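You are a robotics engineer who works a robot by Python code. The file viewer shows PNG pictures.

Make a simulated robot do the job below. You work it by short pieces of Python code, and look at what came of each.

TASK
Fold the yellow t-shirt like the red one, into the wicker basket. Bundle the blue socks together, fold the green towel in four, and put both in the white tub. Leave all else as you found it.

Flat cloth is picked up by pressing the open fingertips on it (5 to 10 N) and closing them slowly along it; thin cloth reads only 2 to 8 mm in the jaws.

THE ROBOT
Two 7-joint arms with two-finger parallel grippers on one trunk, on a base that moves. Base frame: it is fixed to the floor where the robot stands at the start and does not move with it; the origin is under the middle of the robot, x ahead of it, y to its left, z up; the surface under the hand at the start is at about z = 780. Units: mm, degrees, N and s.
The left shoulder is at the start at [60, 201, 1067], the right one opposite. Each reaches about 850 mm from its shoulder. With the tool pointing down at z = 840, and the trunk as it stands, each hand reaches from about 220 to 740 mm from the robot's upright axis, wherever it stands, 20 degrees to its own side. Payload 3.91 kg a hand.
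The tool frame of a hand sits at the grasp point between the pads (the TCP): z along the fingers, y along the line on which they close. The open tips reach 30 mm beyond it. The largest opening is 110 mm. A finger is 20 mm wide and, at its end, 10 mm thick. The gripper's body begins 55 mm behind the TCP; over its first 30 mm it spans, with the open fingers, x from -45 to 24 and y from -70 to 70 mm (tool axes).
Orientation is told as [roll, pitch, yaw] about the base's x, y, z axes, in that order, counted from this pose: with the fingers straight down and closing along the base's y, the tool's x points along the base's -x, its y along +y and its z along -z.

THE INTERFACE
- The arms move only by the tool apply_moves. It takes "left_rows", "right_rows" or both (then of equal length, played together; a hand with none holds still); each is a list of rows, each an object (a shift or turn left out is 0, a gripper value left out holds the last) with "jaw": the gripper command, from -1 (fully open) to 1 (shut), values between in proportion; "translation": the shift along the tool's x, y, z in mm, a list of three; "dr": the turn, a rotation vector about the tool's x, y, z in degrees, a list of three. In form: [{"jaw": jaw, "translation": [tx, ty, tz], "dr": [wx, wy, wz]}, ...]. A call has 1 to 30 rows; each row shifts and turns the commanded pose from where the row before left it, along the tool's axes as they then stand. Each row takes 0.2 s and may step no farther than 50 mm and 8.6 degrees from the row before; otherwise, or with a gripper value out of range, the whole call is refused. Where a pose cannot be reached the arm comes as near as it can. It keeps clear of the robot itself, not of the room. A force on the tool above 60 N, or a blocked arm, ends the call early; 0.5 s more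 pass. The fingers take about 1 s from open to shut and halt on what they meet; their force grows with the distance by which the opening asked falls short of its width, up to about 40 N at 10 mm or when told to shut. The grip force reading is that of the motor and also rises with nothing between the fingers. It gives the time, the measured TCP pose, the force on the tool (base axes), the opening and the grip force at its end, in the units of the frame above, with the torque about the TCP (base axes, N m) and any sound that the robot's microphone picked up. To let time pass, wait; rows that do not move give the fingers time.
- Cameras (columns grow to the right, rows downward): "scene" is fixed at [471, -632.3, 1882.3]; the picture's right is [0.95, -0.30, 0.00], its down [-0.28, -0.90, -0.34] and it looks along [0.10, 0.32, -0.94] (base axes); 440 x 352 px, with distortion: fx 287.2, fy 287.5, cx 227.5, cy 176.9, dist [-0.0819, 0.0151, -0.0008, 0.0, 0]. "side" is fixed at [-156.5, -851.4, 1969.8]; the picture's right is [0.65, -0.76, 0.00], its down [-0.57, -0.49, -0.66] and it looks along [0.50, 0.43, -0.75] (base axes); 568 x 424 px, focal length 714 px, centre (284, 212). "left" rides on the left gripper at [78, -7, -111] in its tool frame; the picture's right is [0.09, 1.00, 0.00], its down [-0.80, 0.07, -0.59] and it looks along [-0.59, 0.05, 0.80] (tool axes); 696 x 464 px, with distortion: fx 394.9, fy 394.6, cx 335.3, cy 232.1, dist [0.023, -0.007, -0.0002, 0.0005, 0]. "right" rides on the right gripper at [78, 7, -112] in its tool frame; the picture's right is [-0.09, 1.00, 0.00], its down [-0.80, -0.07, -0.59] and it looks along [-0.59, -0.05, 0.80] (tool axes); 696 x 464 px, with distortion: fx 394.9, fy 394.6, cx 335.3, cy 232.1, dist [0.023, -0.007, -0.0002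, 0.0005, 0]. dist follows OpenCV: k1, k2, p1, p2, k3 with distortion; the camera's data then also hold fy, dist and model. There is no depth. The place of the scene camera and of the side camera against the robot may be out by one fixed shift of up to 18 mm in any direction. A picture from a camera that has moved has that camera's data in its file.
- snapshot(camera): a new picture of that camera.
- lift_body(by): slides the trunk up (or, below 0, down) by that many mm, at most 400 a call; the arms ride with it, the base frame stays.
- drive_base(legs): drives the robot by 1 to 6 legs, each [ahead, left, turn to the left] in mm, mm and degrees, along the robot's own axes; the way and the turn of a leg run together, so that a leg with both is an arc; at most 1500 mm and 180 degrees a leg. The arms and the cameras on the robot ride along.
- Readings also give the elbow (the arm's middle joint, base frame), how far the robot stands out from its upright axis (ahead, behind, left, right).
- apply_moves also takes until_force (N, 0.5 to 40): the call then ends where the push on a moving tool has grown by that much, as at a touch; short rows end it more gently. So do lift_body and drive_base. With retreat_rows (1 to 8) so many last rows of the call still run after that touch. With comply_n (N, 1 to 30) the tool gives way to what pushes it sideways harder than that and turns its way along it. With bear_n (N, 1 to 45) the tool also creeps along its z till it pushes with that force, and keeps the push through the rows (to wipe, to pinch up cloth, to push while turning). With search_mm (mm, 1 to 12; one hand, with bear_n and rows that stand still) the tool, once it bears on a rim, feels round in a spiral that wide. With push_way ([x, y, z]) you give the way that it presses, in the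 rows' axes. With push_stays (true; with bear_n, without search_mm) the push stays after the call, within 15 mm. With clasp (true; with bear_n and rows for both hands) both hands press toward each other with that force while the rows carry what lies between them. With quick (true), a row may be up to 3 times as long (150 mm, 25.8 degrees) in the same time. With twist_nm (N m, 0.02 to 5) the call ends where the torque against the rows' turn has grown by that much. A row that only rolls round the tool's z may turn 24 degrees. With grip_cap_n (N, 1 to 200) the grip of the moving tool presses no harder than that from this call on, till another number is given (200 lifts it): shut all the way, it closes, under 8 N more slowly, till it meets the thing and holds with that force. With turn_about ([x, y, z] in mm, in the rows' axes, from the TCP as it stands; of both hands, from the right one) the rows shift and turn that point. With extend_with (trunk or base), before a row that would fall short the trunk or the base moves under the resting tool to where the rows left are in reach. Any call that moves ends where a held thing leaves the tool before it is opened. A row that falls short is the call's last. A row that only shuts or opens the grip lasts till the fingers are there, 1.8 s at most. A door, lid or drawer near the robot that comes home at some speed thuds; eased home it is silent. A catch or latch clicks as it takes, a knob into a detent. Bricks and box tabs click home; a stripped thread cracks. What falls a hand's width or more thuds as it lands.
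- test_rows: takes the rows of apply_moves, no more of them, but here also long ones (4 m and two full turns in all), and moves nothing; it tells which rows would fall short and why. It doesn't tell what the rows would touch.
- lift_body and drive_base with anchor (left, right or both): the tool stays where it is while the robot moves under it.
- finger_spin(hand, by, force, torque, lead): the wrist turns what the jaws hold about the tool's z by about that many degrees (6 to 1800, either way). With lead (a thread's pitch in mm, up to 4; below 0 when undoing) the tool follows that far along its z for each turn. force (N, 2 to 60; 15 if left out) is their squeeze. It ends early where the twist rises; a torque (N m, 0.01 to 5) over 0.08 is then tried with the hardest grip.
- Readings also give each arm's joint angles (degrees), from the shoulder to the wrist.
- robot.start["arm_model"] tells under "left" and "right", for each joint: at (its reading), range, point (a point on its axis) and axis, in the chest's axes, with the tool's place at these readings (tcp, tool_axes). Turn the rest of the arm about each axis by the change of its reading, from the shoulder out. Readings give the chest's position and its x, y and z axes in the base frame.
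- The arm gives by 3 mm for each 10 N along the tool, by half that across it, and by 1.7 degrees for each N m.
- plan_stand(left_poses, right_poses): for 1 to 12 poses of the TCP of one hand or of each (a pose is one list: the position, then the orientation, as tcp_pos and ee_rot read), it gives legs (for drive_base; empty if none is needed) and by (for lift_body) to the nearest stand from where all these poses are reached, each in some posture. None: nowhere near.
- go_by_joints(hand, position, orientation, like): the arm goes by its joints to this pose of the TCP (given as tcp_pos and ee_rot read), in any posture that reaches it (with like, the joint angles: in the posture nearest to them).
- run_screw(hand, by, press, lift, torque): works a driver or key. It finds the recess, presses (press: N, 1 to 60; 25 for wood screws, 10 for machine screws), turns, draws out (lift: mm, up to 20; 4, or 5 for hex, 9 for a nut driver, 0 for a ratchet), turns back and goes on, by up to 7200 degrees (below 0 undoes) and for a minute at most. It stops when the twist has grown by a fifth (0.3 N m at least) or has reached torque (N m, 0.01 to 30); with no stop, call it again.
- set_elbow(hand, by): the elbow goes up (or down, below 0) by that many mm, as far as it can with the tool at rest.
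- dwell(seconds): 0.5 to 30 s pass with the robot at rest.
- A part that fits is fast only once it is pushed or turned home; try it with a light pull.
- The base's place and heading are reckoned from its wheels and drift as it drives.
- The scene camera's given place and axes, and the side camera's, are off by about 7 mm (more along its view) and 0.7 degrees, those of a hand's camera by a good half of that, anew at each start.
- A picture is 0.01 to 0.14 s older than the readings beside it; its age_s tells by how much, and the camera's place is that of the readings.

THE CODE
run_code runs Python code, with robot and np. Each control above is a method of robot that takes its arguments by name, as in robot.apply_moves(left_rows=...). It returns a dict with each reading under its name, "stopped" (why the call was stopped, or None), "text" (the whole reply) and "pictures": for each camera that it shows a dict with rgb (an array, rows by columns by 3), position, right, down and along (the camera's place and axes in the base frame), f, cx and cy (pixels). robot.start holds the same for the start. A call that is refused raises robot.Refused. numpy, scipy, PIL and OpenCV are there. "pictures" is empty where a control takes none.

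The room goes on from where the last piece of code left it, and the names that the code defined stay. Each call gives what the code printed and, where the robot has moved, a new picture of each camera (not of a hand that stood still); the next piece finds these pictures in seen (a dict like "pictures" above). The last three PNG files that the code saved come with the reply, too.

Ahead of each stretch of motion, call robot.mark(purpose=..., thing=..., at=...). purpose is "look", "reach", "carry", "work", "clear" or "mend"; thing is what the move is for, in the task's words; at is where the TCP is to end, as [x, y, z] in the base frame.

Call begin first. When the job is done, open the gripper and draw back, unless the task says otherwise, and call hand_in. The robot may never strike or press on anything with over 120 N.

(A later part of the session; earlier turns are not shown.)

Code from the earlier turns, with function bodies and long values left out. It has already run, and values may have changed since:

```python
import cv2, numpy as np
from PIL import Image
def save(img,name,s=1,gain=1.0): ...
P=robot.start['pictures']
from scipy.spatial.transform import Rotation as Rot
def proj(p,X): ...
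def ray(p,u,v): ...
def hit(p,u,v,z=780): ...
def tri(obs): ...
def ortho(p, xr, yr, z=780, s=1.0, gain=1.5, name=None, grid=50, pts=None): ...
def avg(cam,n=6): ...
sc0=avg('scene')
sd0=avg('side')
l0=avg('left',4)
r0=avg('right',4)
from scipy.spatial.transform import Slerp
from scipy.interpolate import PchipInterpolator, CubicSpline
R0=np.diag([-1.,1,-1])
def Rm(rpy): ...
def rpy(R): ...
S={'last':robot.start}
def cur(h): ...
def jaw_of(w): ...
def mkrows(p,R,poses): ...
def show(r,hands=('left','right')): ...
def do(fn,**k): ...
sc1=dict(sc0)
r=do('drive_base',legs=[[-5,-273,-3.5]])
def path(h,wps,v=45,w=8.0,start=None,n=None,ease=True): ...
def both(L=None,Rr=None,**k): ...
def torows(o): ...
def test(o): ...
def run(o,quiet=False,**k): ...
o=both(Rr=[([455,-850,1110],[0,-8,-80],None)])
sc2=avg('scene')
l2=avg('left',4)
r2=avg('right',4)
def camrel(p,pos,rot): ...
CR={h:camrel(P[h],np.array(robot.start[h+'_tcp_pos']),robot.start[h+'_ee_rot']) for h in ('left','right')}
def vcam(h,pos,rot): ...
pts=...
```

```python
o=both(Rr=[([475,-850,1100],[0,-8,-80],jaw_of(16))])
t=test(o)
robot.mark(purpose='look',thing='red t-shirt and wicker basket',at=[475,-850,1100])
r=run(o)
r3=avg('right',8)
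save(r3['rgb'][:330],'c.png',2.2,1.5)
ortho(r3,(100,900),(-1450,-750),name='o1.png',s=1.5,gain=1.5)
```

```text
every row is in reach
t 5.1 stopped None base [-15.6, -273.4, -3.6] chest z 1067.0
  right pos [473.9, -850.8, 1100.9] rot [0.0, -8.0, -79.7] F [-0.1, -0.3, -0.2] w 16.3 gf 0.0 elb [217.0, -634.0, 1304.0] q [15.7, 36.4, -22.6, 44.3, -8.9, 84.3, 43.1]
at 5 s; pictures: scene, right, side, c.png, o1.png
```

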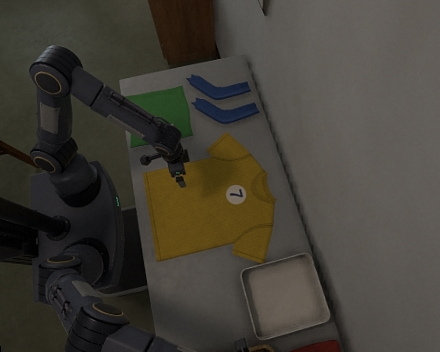

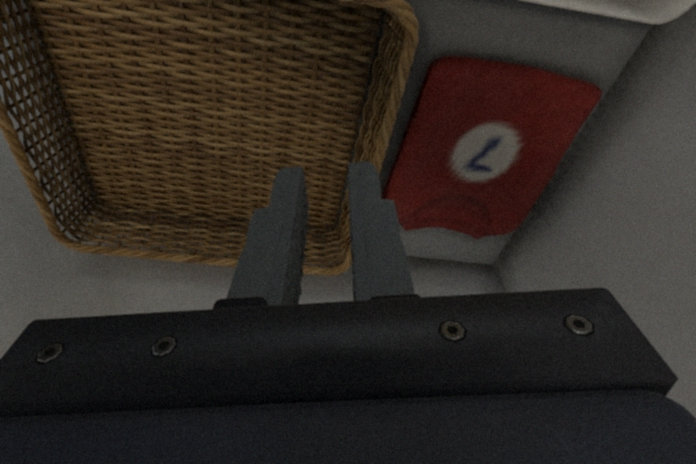

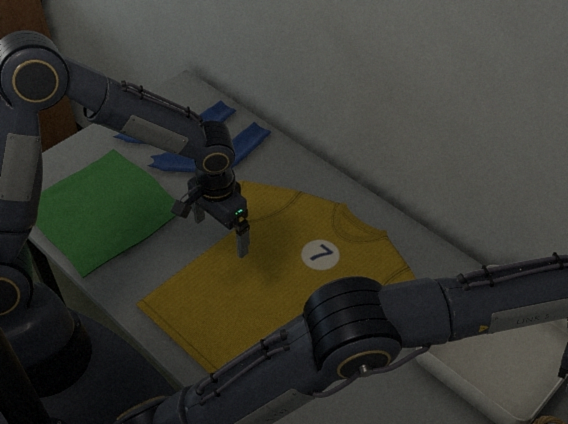

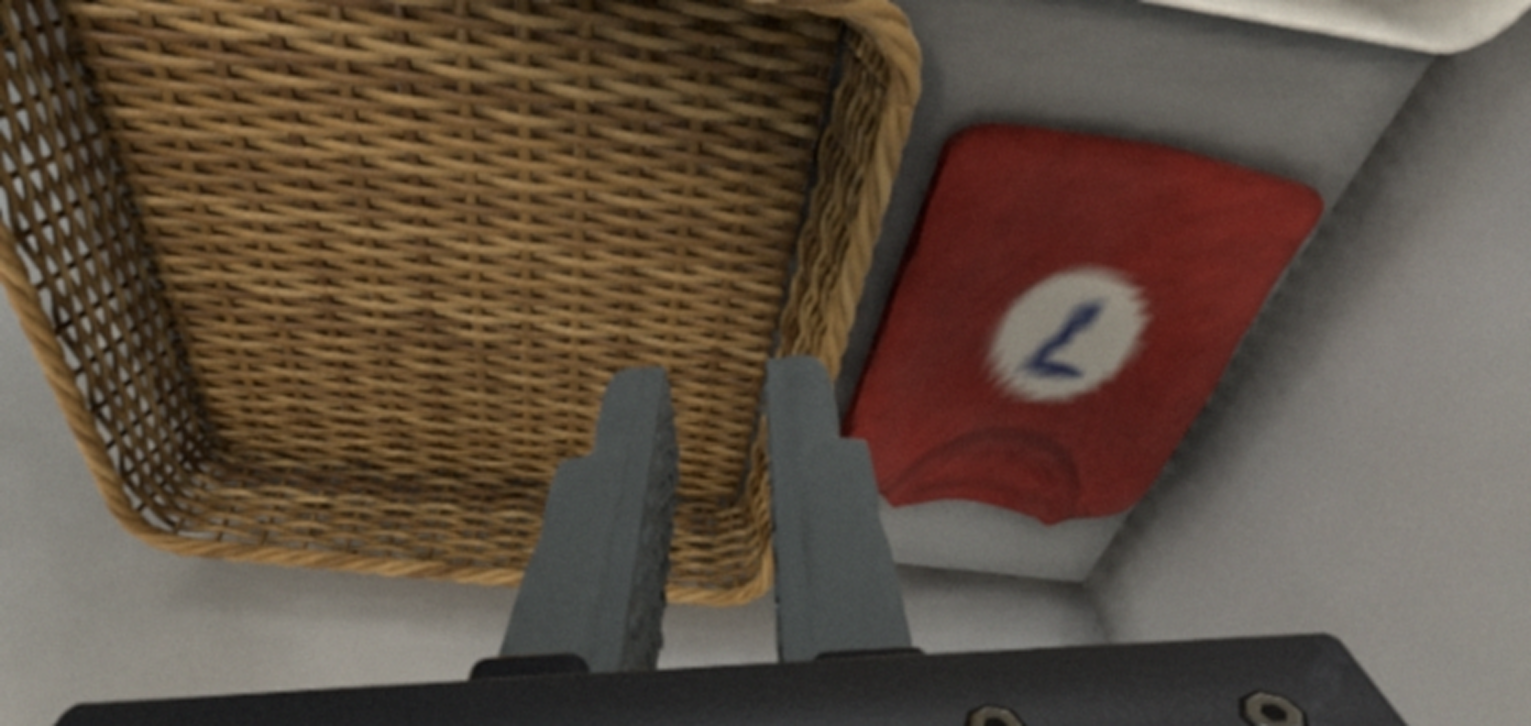

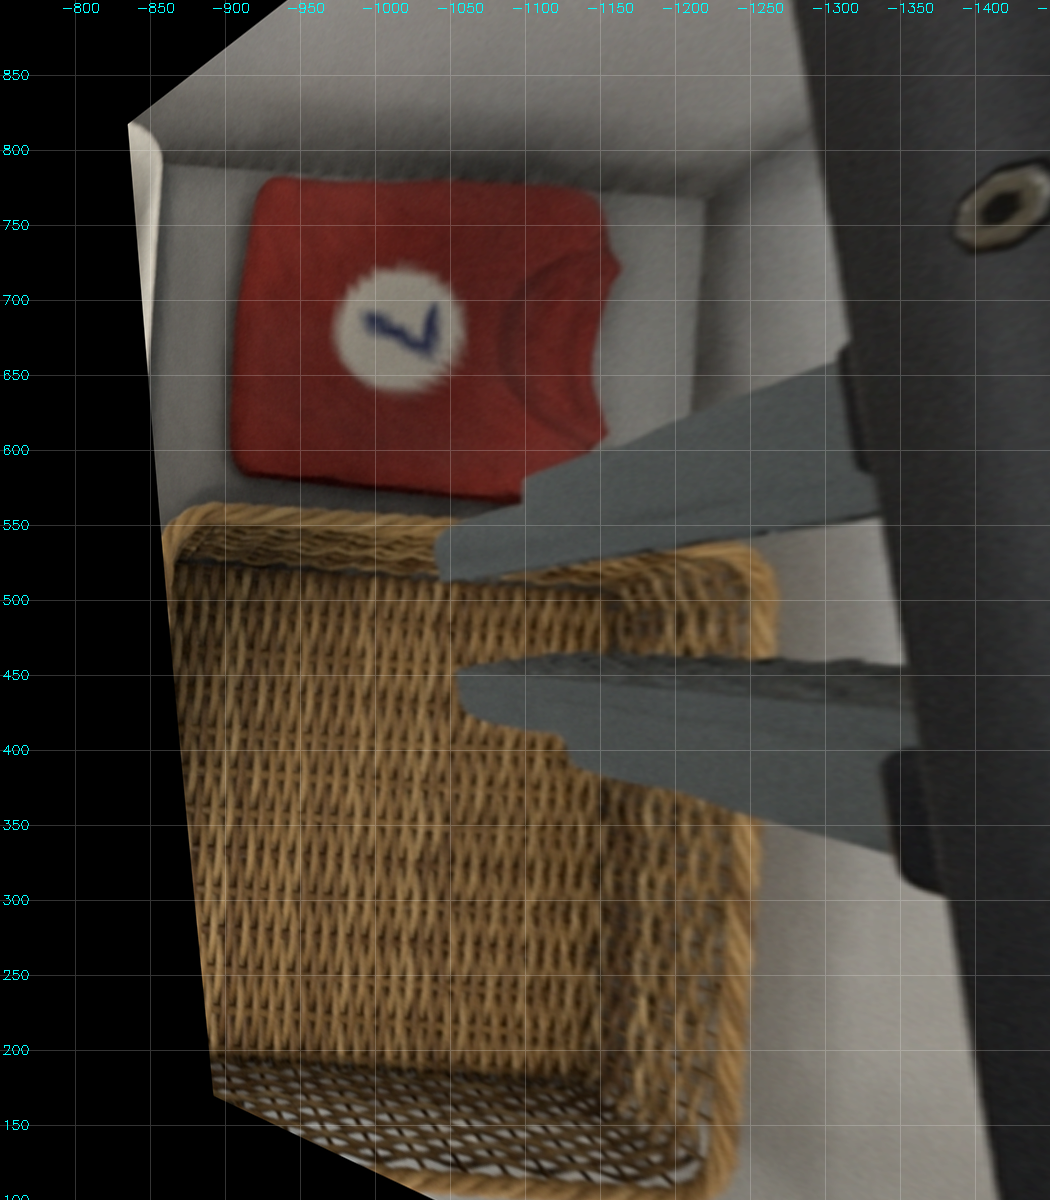

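```python
TH=-3.6; O=np.array([-15.6,-273.4,0.])
RT=Rot.from_euler('z',TH,degrees=True).as_matrix()
def W(u,v,z=780): return O+RT@np.array([u,v,z],float)
def T(X): return RT.T@(np.asarray(X,float)-O)
def camT(p,shift=(0,0,0)):
    q=dict(p); q['position']=T(p['position']+np.array(shift,float))
    for k in ('right','down','along'): q[k]=RT.T@p[k]
    return q
a=ortho(camT(sd0),(200,850),(-330,330),s=1.3,gain=1.8,z=783)
b=ortho(camT(sc2,(7,19,0)),(200,850),(-330,330),s=1.3,gain=1.6,z=783)
Image.fromarray(np.hstack([a,b])).save('o1.png')
a=ortho(camT(l2),(300,700),(-330,330),s=1.3,gain=1.3,z=783)
b=ortho(camT(r2),(300,700),(-330,330),s=1.3,gain=1.5,z=783)
c=ortho(camT(l0),(300,700),(-330,330),s=1.3,gain=1.3,z=783)
d=ortho(camT(r0),(300,700),(-330,330),s=1.3,gain=1.5,z=783)
Image.fromarray(np.vstack([np.hstack([a,b]),np.hstack([c,d])])).save('o2.png')
ortho(r3,(500,850),(-1250,-850),name='o3.png',s=2.5,gain=2.2,z=795)
```

```text
at 5 s; pictures: o1.png, o2.png, o3.png
```

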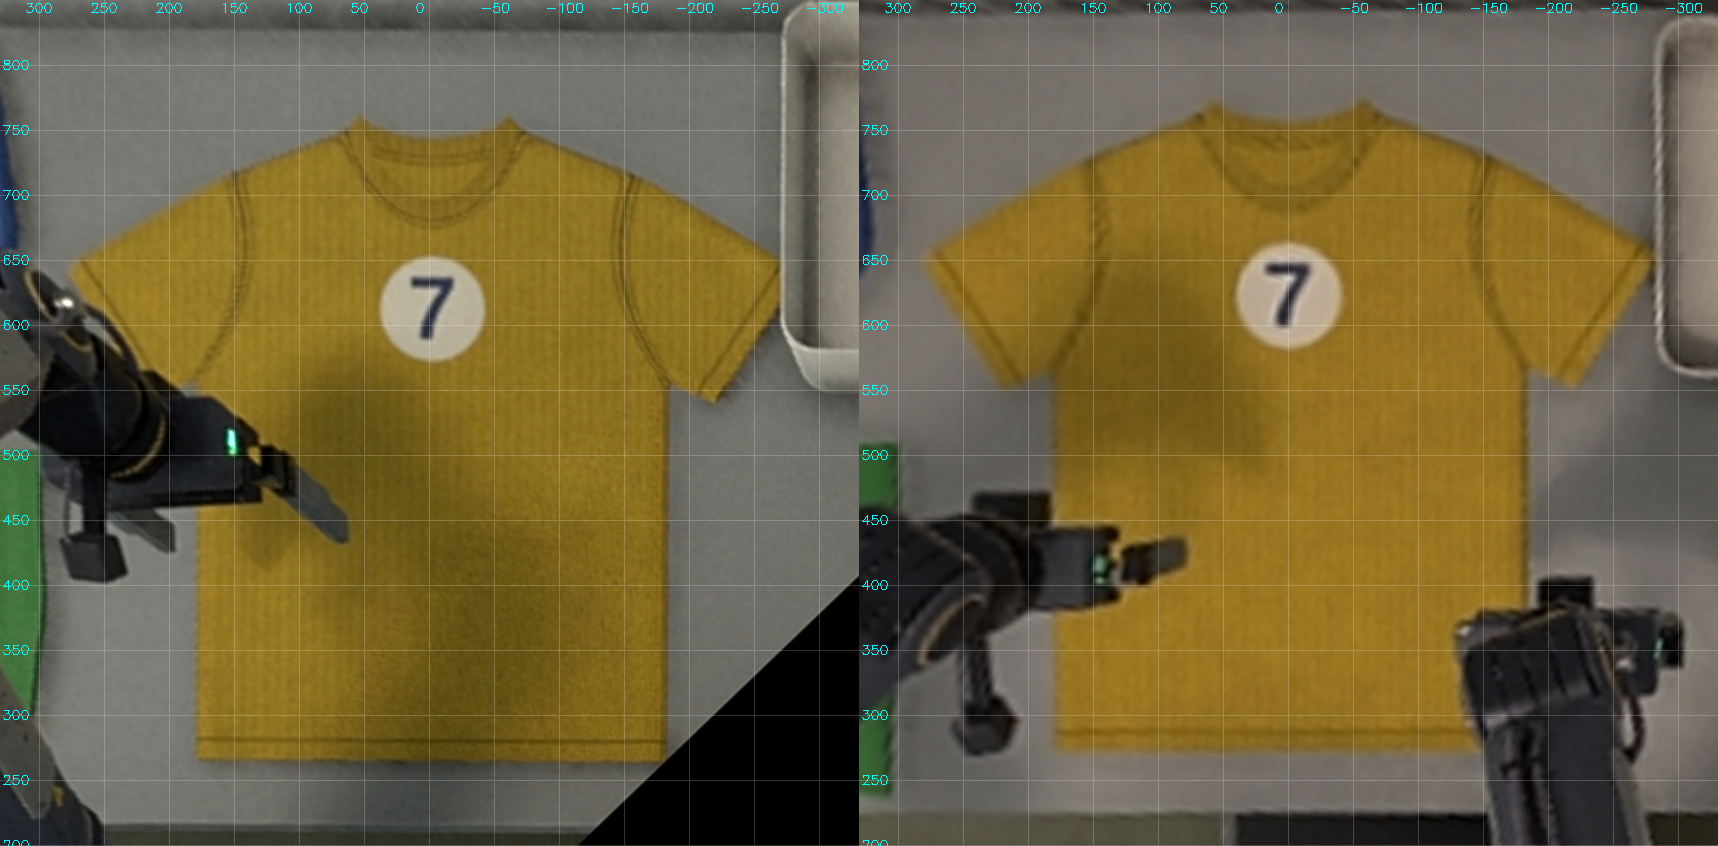

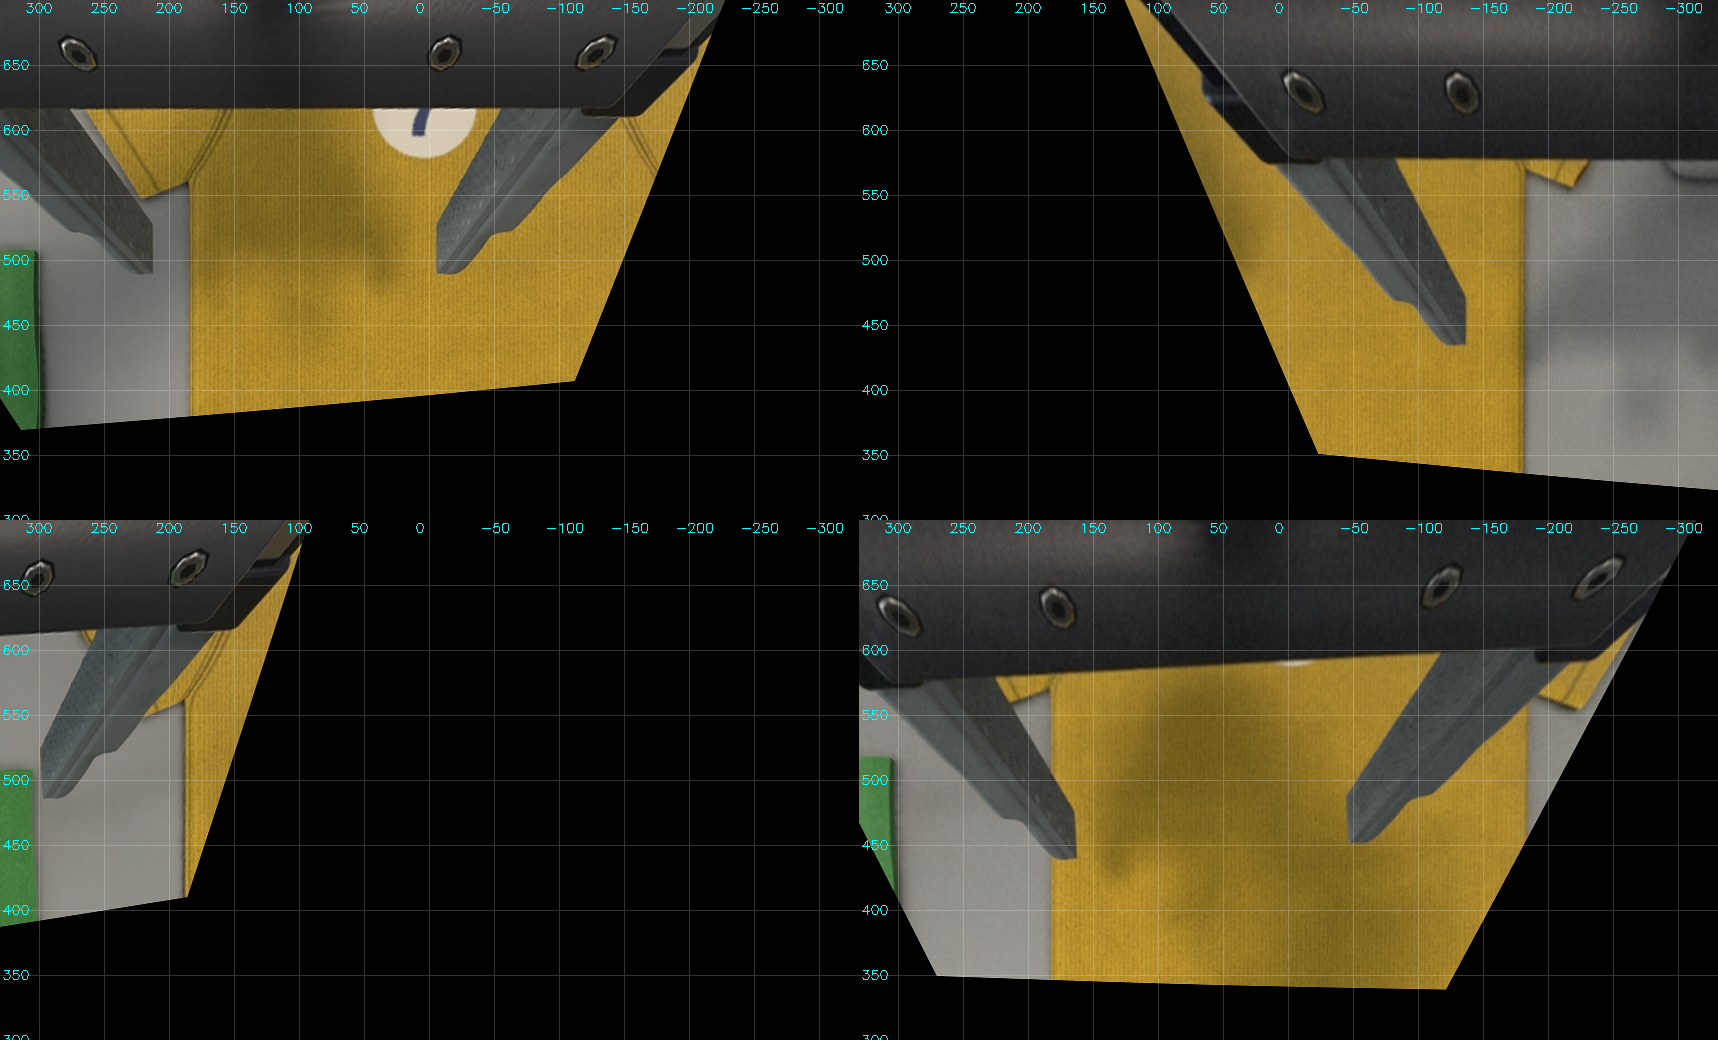

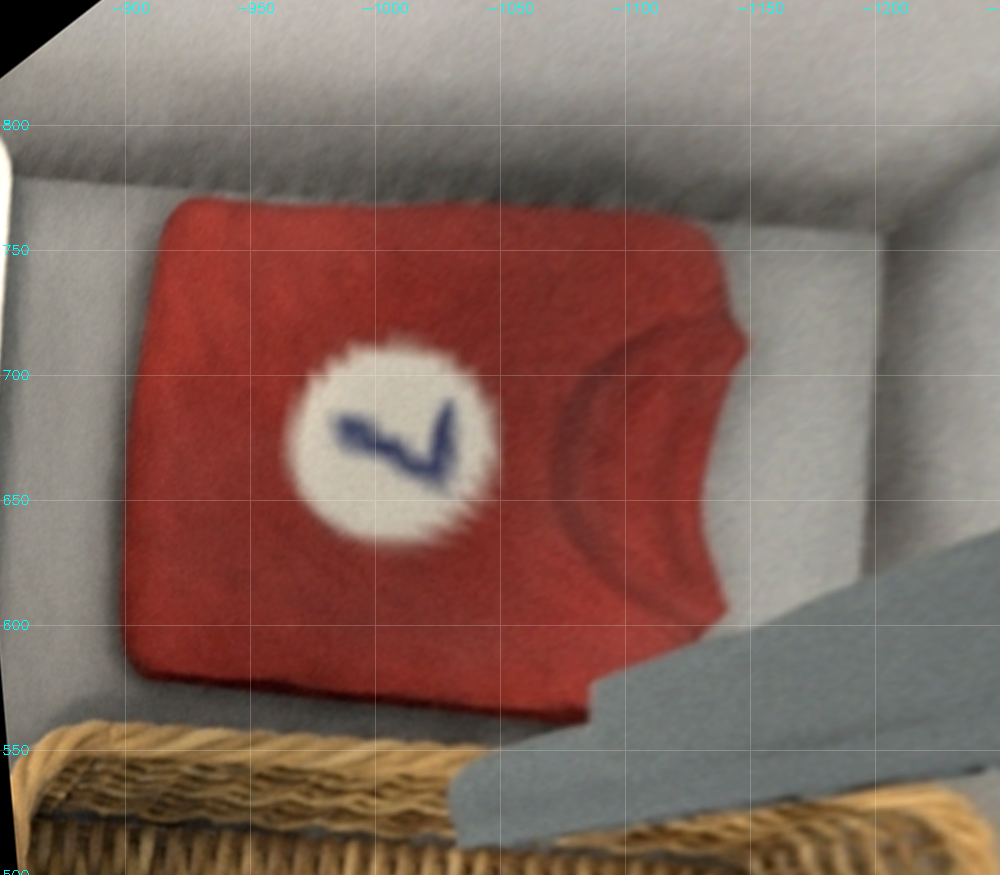

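```python
def rx(a): return Rot.from_euler('x',a,degrees=True).as_matrix()
def ry(a): return Rot.from_euler('y',a,degrees=True).as_matrix()
def rz(a): return Rot.from_euler('z',a,degrees=True).as_matrix()
def PT(tip,Q,j=None):
    """tip: fingertip-centre in table axes; Q: turn from the straight-down pose in table axes -> world TCP pose"""
    R=RT@Q@R0; return (W(*tip)-30*R[:,2],R,j)
def tipT(h):
    p,R=cur(h); return T(p+30*R[:,2])
def longtest(L=None,Rr=None):
    o={}
    if L is not None:o['left']=L
    if Rr is not None:o['right']=Rr
    try: r=robot.test_rows(**torows(o)); print(r['text'])
    except robot.Refused as e: print('refused',e)
def ridge(c,ang,lean,tl=25,tr=0,D=420,j=None):
    d=rz(ang)@np.array([1.,0,0]); c=np.array(c,float)
    B=rz(ang)@rx(-lean)
    return PT(c+d*D/2,B@ry(-tl),j),PT(c-d*D/2,B@ry(-tr),j)
print((rz(90)@rx(-30)@R0)[:,2])
for tl in (20,25,30):
    seq=[ridge((505,-98,850),0,0,tl),ridge((505,-98,780),0,0,tl),ridge((505,-98,860),0,0,tl),ridge((520,-40,1000),20,5,tl),ridge((580,10,1140),55,15,tl),ridge((720,15,1170),90,33,tl),ridge((530,15,970),90,33,tl),ridge((335,15,795),90,33,tl)]
    print(tl); longtest([a[0] for a in seq],[a[1] for a in seq])
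```

```text
[ 5.00000000e-01 -1.11022302e-16 -8.66025404e-01]
20
every row is in reach
25
every row is in reach
30
every row is in reach
at 5 s; pictures: scene, side
```

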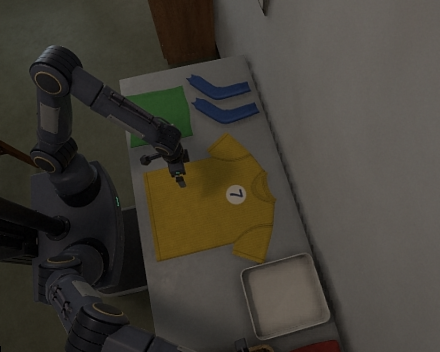

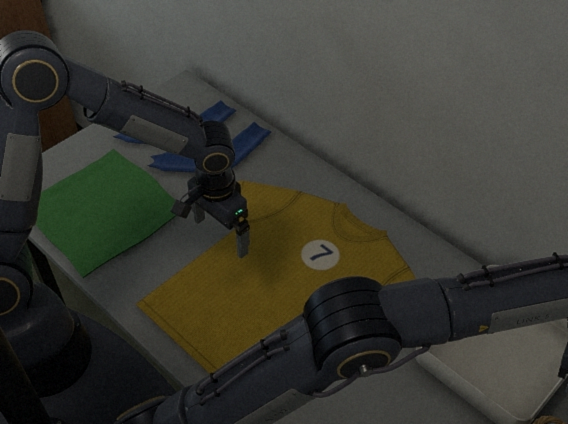

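```python
I3=np.eye(3)
print('same place'); longtest([PT((450,0,850),I3)],[PT((450,-20,850),I3)])
for gap in (140,150,160,175):
    print('side by side',gap); longtest([PT((450,200,850),I3),PT((450,gap/2,780),I3)],[PT((450,-200,850),I3),PT((450,-gap/2,780),I3)])
print('second fold')
longtest([PT((690,130,850),ry(-15)),PT((690,130,780),ry(-15)),PT((530,130,960),ry(-15)),PT((375,130,800),ry(-40))],[PT((600,-215,850),I3),PT((600,-215,780),I3),PT((530,-215,860),ry(-10)),PT((460,-215,800),ry(-40))])
for name,yl,yr in (('closing along u',-90,-90),('closing along u b',90,90),('closing along u c',90,-90),('closing along u d',-90,90)):
  for far in ('left','right'):
    uL,uR=(515,355) if far=='left' else (355,515)
    print(name,'far',far)
    pts=[(-215,850,0),(-215,780,0),(0,1010,0),(240,810,35)]
    longtest([PT((uL,0,950),rz(yl))]+[PT((uL,v,z),rx(-a)@rz(yl)) for v,z,a in pts],[PT((uR,-350,950),rz(yr))]+[PT((uR,v,z),rx(-a)@rz(yr)) for v,z,a in pts])
```

```text
same place
left hand would fall short: row 1 (row 1: the arm would meet the other arm; short by 11.0 mm and 0.0 degrees; another posture of the arm reaches the last pose; with extend_with the robot looks for a place from which the rows are in reach)
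right hand would fall short: row 1 (row 1: the arm would meet the other arm; short by 57.0 mm and 7.0 degrees; another posture of the arm reaches the last pose; with extend_with the robot looks for a place from which the rows are in reach)
side by side 140
every row is in reach
side by side 150
every row is in reach
side by side 160
every row is in reach
side by side 175
every row is in reach
second fold
every row is in reach
closing along u far left
right hand would fall short: row 5 (row 5: joint 4, 6 at its end (1 is at the shoulder); short by 3.0 mm and 0.0 degrees; the last pose is in reach with the trunk moved by -50.0 mm; with extend_with the robot looks for a place from which the rows are in reach)
closing along u far right
right hand would fall short: row 5 (row 5: joint 4 at its end (1 is at the shoulder); short by 102.0 mm and 11.0 degrees; no clear posture reaches the last pose from here; it does with the base 141.0 mm ahead and 141.0 to the left; with extend_with the robot looks for a place from which the rows are in reach)
closing along u b far left
every row is in reach
closing along u b far right
right hand would fall short: row 5 (row 5: the arm is stretched; short by 104.0 mm and 11.0 degrees; no clear posture reaches the last pose from here; it does with the base 141.0 mm ahead and 141.0 to the left; with extend_with the robot looks for a place from which the rows are in reach)
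closing along u c far left
right hand would fall short: row 5 (row 5: joint 4, 6 at its end (1 is at the shoulder); short by 3.0 mm and 0.0 degrees; the last pose is in reach with the trunk moved by -50.0 mm; with extend_with the robot looks for a place from which the rows are in reach)
closing along u c far right
right hand would fall short: row 5 (row 5: the arm is stretched; short by 104.0 mm and 11.0 degrees; no clear posture reaches the last pose from here; it does with the base 141.0 mm ahead and 141.0 to the left; with extend_with the robot looks for a place from which the rows are in reach)
closing along u d far left
every row is in reach
closing along u d far right
right hand would fall short: row 5 (row 5: joint 4 at its end (1 is at the shoulder); short by 102.0 mm and 11.0 degrees; no clear posture reaches the last pose from here; it does with the base 141.0 mm ahead and 141.0 to the left; with extend_with the robot looks for a place from which the rows are in reach)
at 5 s; pictures: scene, side
```

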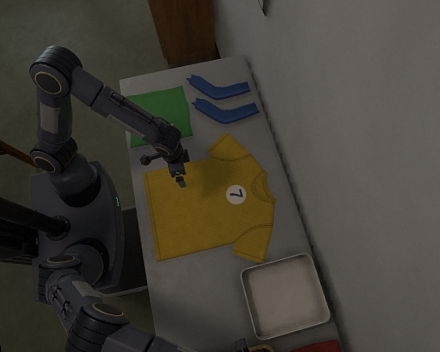

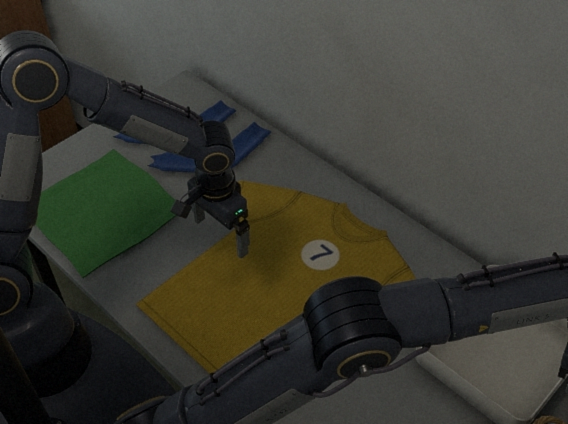

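```python
j=jaw_of(44)
L=[PT((660,-60,890),ry(-17),j),PT((717,-96,812),ry(-23),j)]
Rr=[PT((315,-150,900),rz(-10),j),PT((294,-96,812),I3,j)]
o=both(L,Rr); print(len(o['left'])); test(o)
robot.mark(purpose='reach',thing='yellow t-shirt',at=W(294,-96,810).round().tolist())
r=run(o)
print(tipT('left'),tipT('right'))
def look(name='o1.png',ur=(200,850),vr=(-330,330),s=1.3,z=783,n=4):
    sd=avg('side',n); sc=avg('scene',n); S['sd']=sd; S['sc']=sc
    a=ortho(camT(sd,SH['side']),ur,vr,s=s,gain=1.8,z=z); b=ortho(camT(sc,SH['scene']),ur,vr,s=s,gain=1.6,z=z)
    Image.fromarray(np.hstack([a,b])).save(name)
SH={'side':(5,2,0),'scene':(2,19,0)}
l4=avg('left',3); r4=avg('right',3)
a=ortho(camT(l4),(600,820),(-220,30),s=3,gain=1.3,z=783,grid=25); b=ortho(camT(r4),(190,410),(-220,30),s=3,gain=1.5,z=783,grid=25)
Image.fromarray(np.hstack([a,b])).save('o2.png')
```

```text
15
every row is in reach
t 9.5 stopped None base [-15.6, -273.4, -3.6] chest z 1067.0
  left pos [682.6, -412.2, 840.7] rot [0.1, -22.8, -3.4] F [-0.2, 0.2, 0.0] w 44.1 gf 0.1 elb [350.0, -241.0, 1113.0] q [-27.0, 91.2, -8.2, 23.3, -23.8, 55.5, 36.1]
  right pos [274.9, -386.5, 842.0] rot [0.0, 0.1, -3.7] F [-0.1, -0.1, 0.0] w 42.9 gf 0.0 elb [225.0, -469.0, 1345.0] q [-31.1, 41.4, -10.3, 133.5, -41.4, 17.8, 63.8]
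[717.16278219 -94.59282925 813.04414757] [296.9760126  -94.63608568 812.00004569]
at 9 s; pictures: scene, right, left, side, o2.png
```

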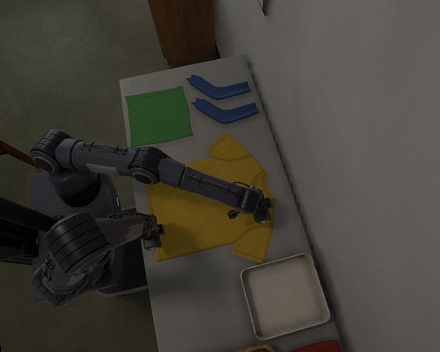

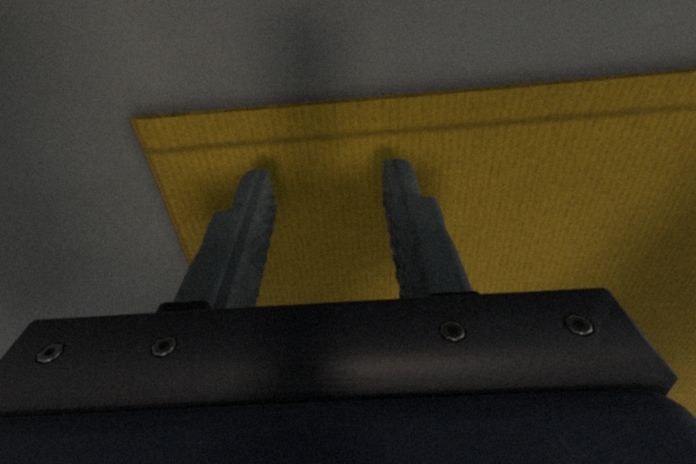

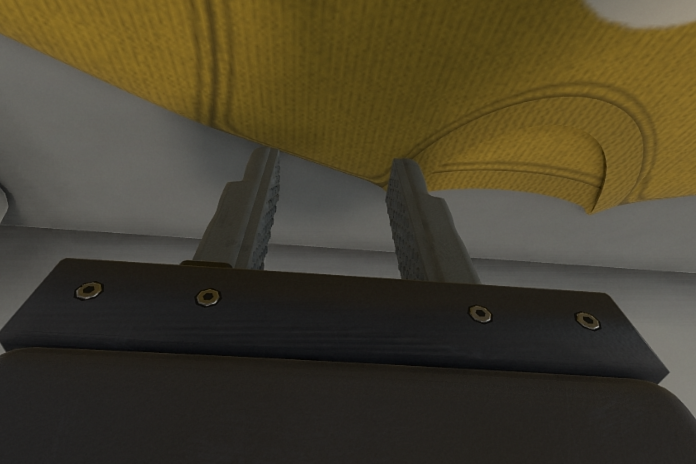

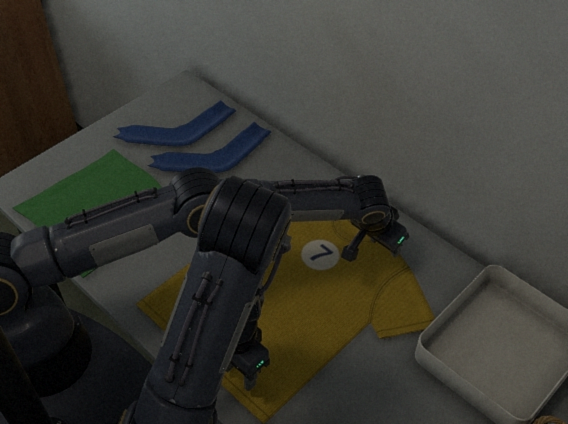

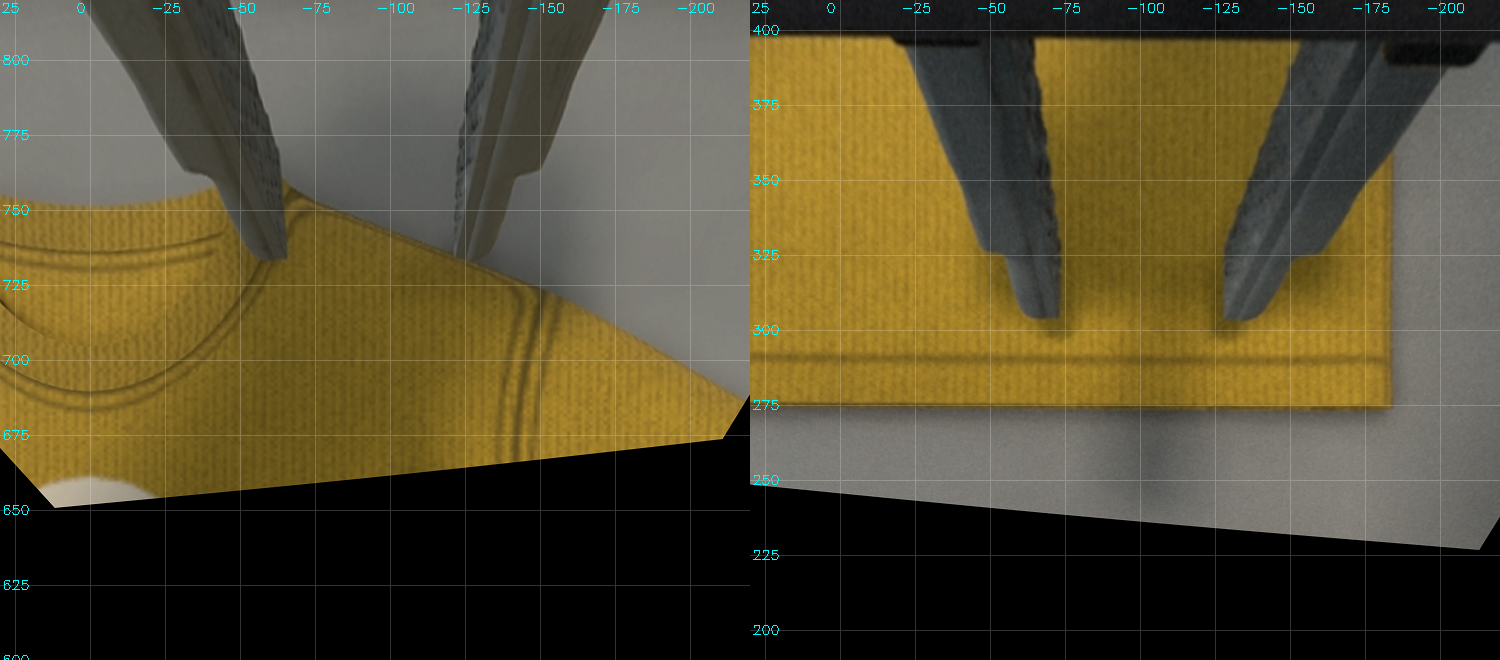

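```python
L=[PT((718,-96,776),ry(-23),j)]; Rr=[PT((294,-95,776),I3,j)]
o=both(L,Rr,v=6)
r=run(o,until_force=3); print(tipT('left'),tipT('right')); print(r['text'][:300])
```

```text
t 11.5 stopped stopped in row 7 (left hand): the force on the tool changed by as much as was asked; the commanded pose now lies on the row's line, as far along as the tool got base [-15.6, -273.4, -3.6] chest z 1067.0
  left pos [682.2, -413.5, 813.8] rot [0.0, -23.2, -3.9] F [-0.4, -0.6, 1.5] w 44.1 gf 0.0 elb [351.0, -243.0, 1096.0] q [-26.3, 94.1, -8.6, 22.3, -23.9, 53.2, 36.1]
  right pos [272.7, -386.7, 814.3] rot [0.0, 0.1, -3.7] F [0.3, -0.3, -0.1] w 42.9 gf 0.0 elb [245.0, -436.0, 1327.0] q [-34.0, 48.2, -15.2, 133.2, -43.5, 10.4, 66.4]
[717.03809817 -96.07020009 786.22593982] [294.7929119  -94.97383017 784.30004569]
t: 11.5
left_tcp_pos: [682.2, -413.5, 813.8]
left_ee_rot: [0.0, -23.2, -3.9]
left_wrist_force: [-0.4, -0.6, 1.5]
left_ft_torque: [0.01, -0.07, 0.02]
left_gripper_width: 44.1
left_finger_force: 0.0
left_joint angles: [-26.3, 94.1, -8.6, 22.3, -23.9, 53.2, 36.1]
left_elbow: [351.0, -243.0, 1096.0]
rig
at 11 s; pictures: scene, right, left, side
```

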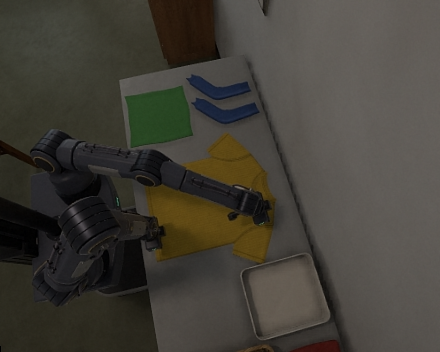

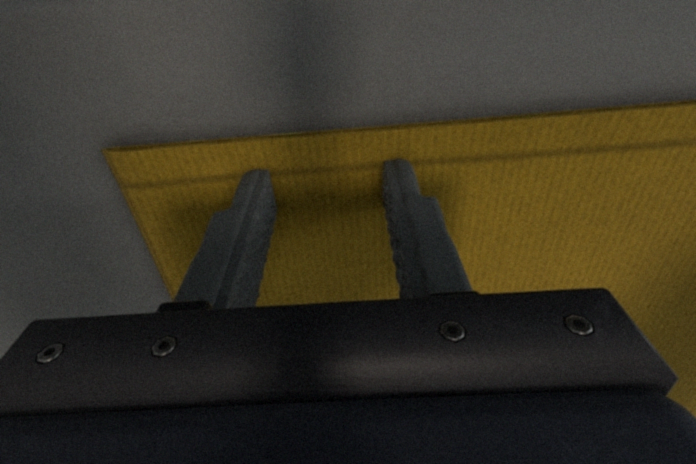

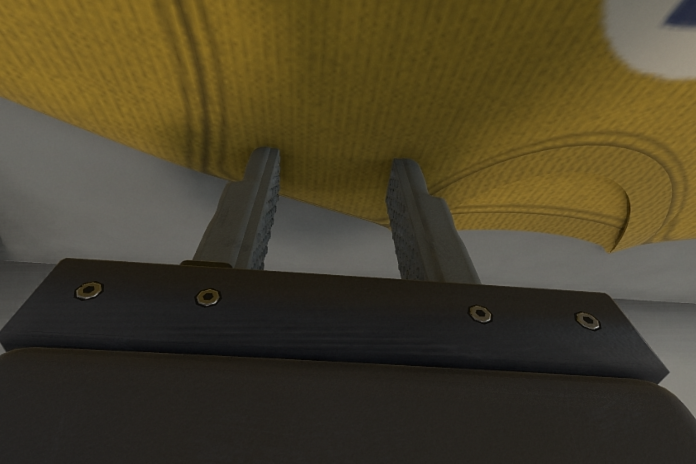

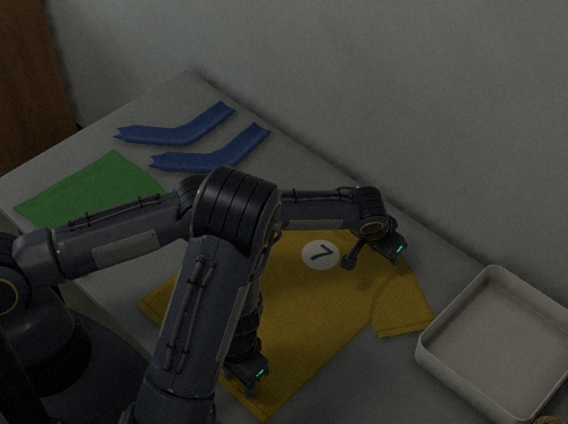

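```python
def pinch(hands,w0,f=7,pre=4,step=4.4):
    ws=list(np.arange(w0-step,3,-step))+[0]
    rows=[{'jaw':jaw_of(w0)}]*pre+[{'jaw':jaw_of(w)} for w in ws]+[{'jaw':1.0}]
    r=do('apply_moves',**{h+'_rows':rows for h in hands},bear_n=f)
    for h in hands: S['jaw_'+h]=1.0
    show(r,hands); print([tipT(h).round(1) for h in hands]); return r
r=pinch(['left','right'],44)
```

```text
t 25.9 stopped None base [-15.6, -273.4, -3.6] chest z 1067.1
  left pos [684.6, -414.0, 813.3] rot [0.1, -23.2, -3.9] F [-1.4, 0.1, 8.6] w 4.2 gf 9.4 elb [351.0, -244.0, 1087.0] q [-25.9, 95.5, -8.5, 19.3, -23.7, 54.5, 35.4]
  right pos [272.8, -386.5, 812.6] rot [0.3, -0.2, -3.6] F [0.8, -0.8, 6.8] w 3.4 gf 25.3 elb [246.0, -433.0, 1326.0] q [-34.5, 48.8, -16.1, 133.3, -43.3, 9.2, 66.2]
[array([719.5, -96.4, 785.7]), array([295. , -94.6, 782.6])]
at 26 s; pictures: scene, right, left, side
```

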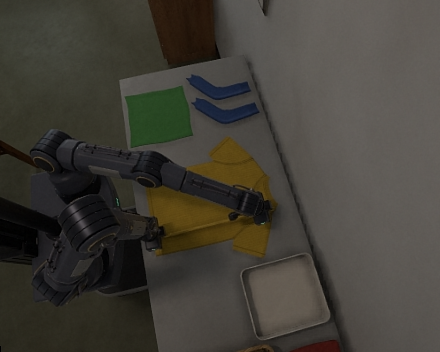

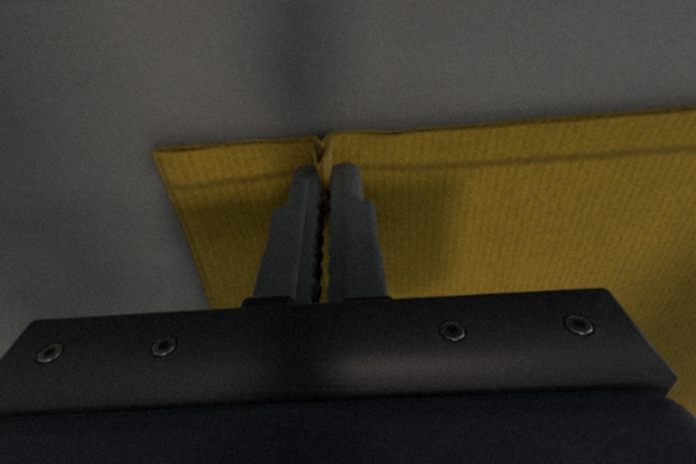

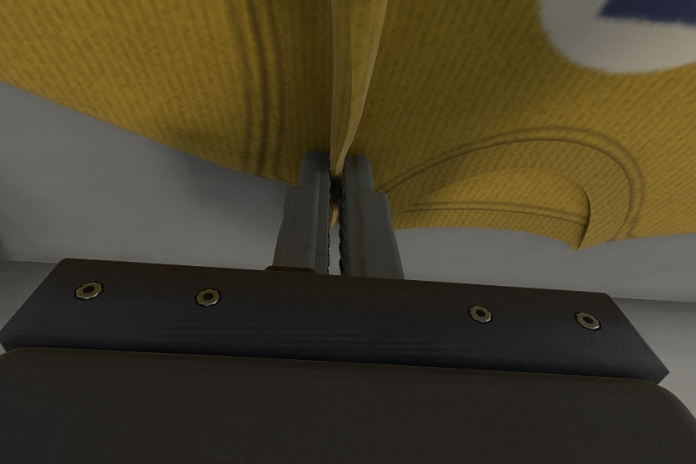

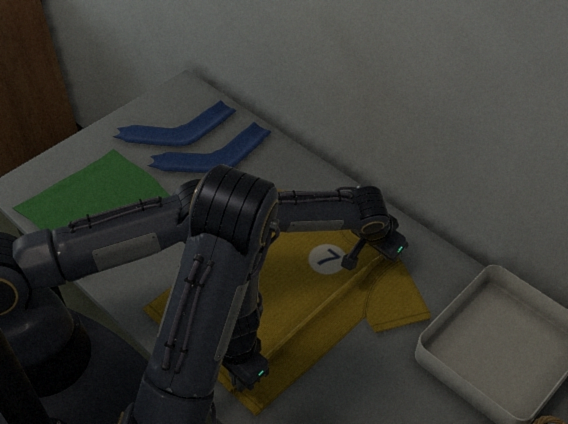

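```python
def ridge(c,ang,lean,tl=23,tr=0,D=424.5,j=None):
    d=rz(ang)@np.array([1.,0,0]); c=np.array(c,float)
    B=rz(ang)@rx(-lean)
    return PT(c+d*D/2+B@[0,0,3],B@ry(-tl),j),PT(c-d*D/2,B@ry(-tr),j)
def ridgepath(keys,v=30,**k):
    # keys: (cu,cv,cz,ang,lean); rigid two-hand motion
    K=np.array(keys,float)
    d=np.linalg.norm(np.diff(K[:,:3],axis=0),axis=1)+np.abs(np.diff(K[:,3]))*2.5+np.abs(np.diff(K[:,4]))*1.0
    s=np.r_[0,np.cumsum(d)]; f=PchipInterpolator(s,K)
    N=int(np.ceil(s[-1]/v)); ts=np.linspace(0,s[-1],N+1)[1:]
    ps=[ridge(f(t)[:3],f(t)[3],f(t)[4],**k) for t in ts]
    return {'left':[a[0] for a in ps],'right':[a[1] for a in ps]}
o=ridgepath([(507.2,-95.5,782.6,0,0),(506,-90,830,1,0),(508,-65,910,8,2)],v=20,j=1.0)
print(len(o['left'])); test(o)
robot.mark(purpose='work',thing='yellow t-shirt',at=W(340,-195,820).round().tolist())
r=run(o)
save(avg('side',3)['rgb'],'c.png',2.2,1.8)
```

```text
8
every row is in reach
t 28.7 stopped None base [-15.6, -273.4, -3.6] chest z 1067.0
  left pos [686.4, -352.3, 935.8] rot [-2.3, -22.8, 5.1] F [-0.6, -0.2, -0.5] w 4.2 gf 9.8 elb [342.0, -200.0, 1203.0] q [-26.7, 74.3, -9.9, 38.5, -22.3, 56.0, 40.0]
  right pos [275.8, -384.6, 937.0] rot [-2.4, 0.2, 4.2] F [0.5, -0.1, -0.1] w 3.4 gf 25.2 elb [146.0, -530.0, 1382.0] q [-29.4, 23.1, 1.0, 130.7, -30.5, 41.9, 48.2]
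at 29 s; pictures: scene, right, left, side, c.png
```

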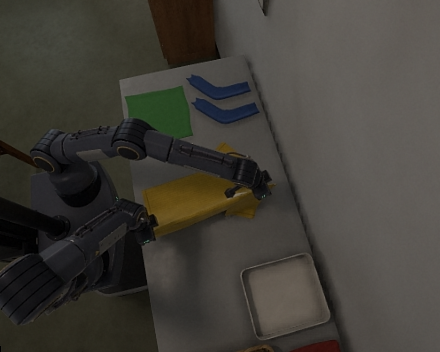

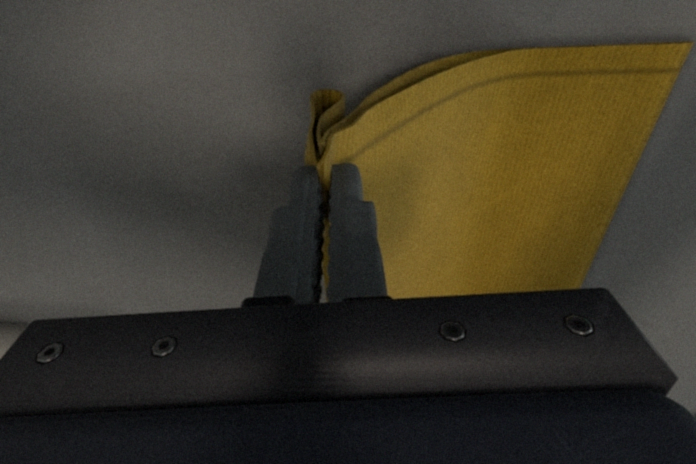

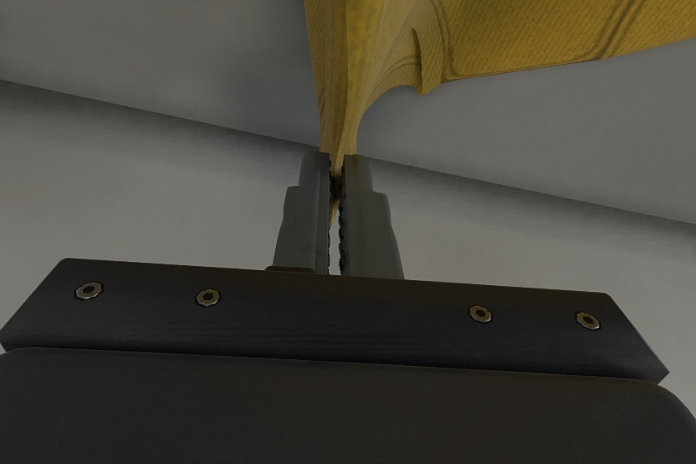

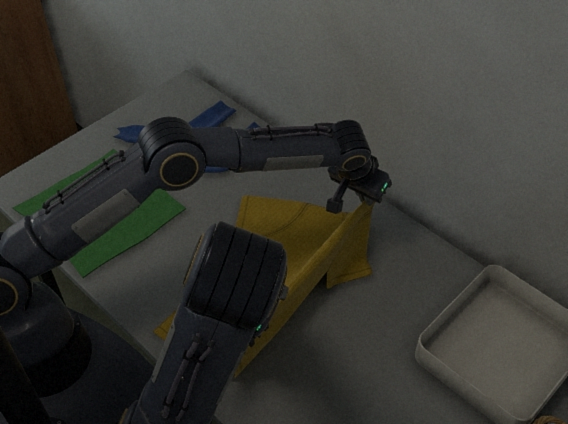

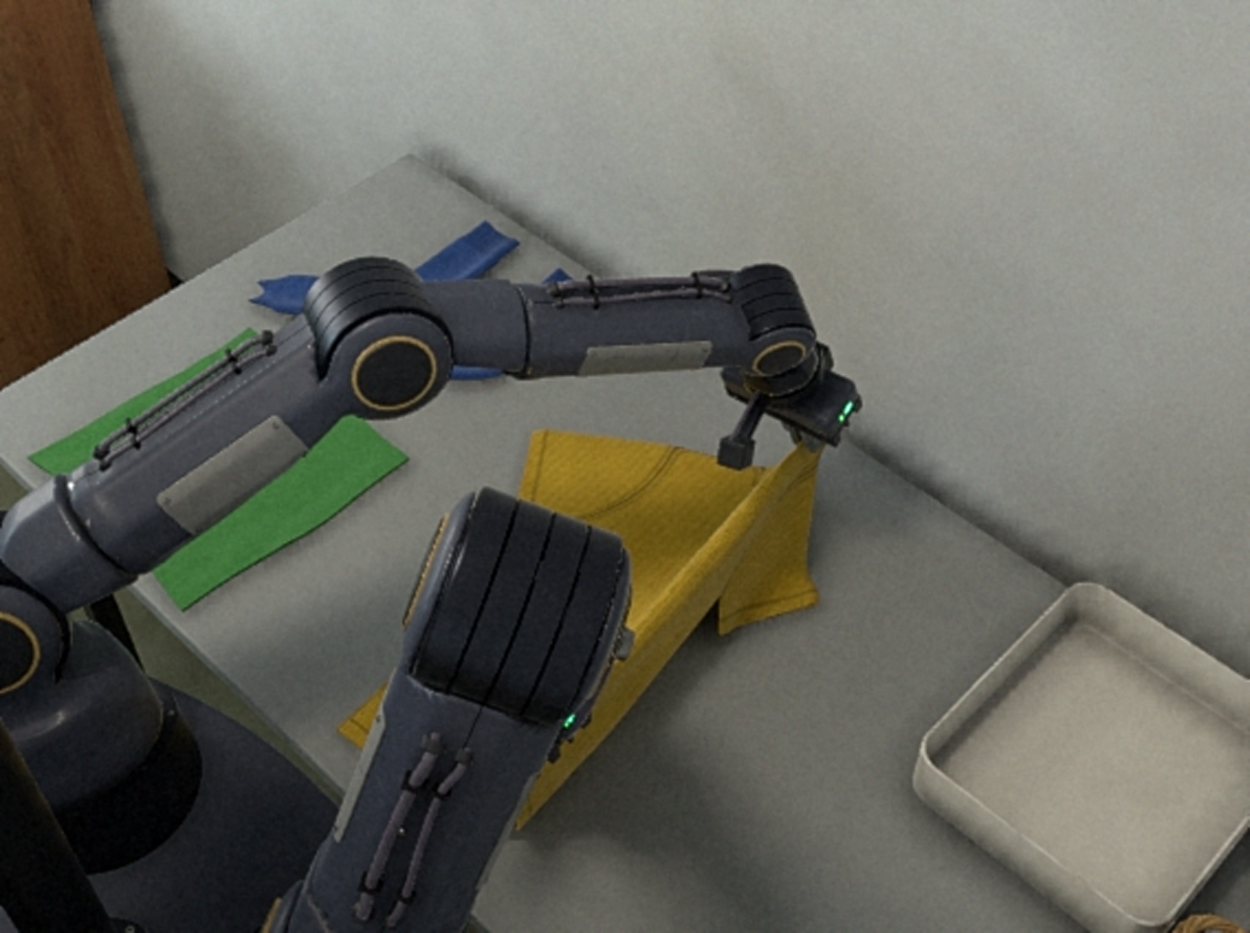

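```python
o=ridgepath([(508,-65,910,8,2),(522,-35,1030,22,6),(580,5,1148,55,15),(715,12,1165,90,33)],v=30,j=1.0)
print(len(o['left'])); t=test(o)
if 'every row' in t['text']:
    r=run(o)
    a=avg('side',3)['rgb']; save(a,'c.png',2.2,1.8); save(avg('scene',3)['rgb'],'d.png',2.6,1.6)
    print(tipT('left'),tipT('right'))
```

```text
22
every row is in reach
t 33.7 stopped None base [-15.6, -273.4, -3.6] chest z 1067.0
  left pos [693.4, -105.4, 1190.4] rot [-35.1, -19.2, 99.8] F [-0.4, -0.2, -0.9] w 4.2 gf 9.3 elb [276.0, -130.0, 1320.0] q [-29.4, 48.5, -33.7, 43.1, -23.9, 67.5, 107.2]
  right pos [668.4, -519.2, 1190.1] rot [-33.1, -0.3, 86.4] F [-1.1, 0.4, -0.4] w 3.4 gf 25.5 elb [247.0, -555.0, 1317.0] q [-6.7, 40.6, 10.1, 45.6, -33.0, 66.0, -77.3]
[ 711.96204264  224.03677177 1167.22076219] [ 714.46725078 -202.23466654 1164.968783  ]
at 36 s; pictures: scene, right, left, side, c.png, d.png
```

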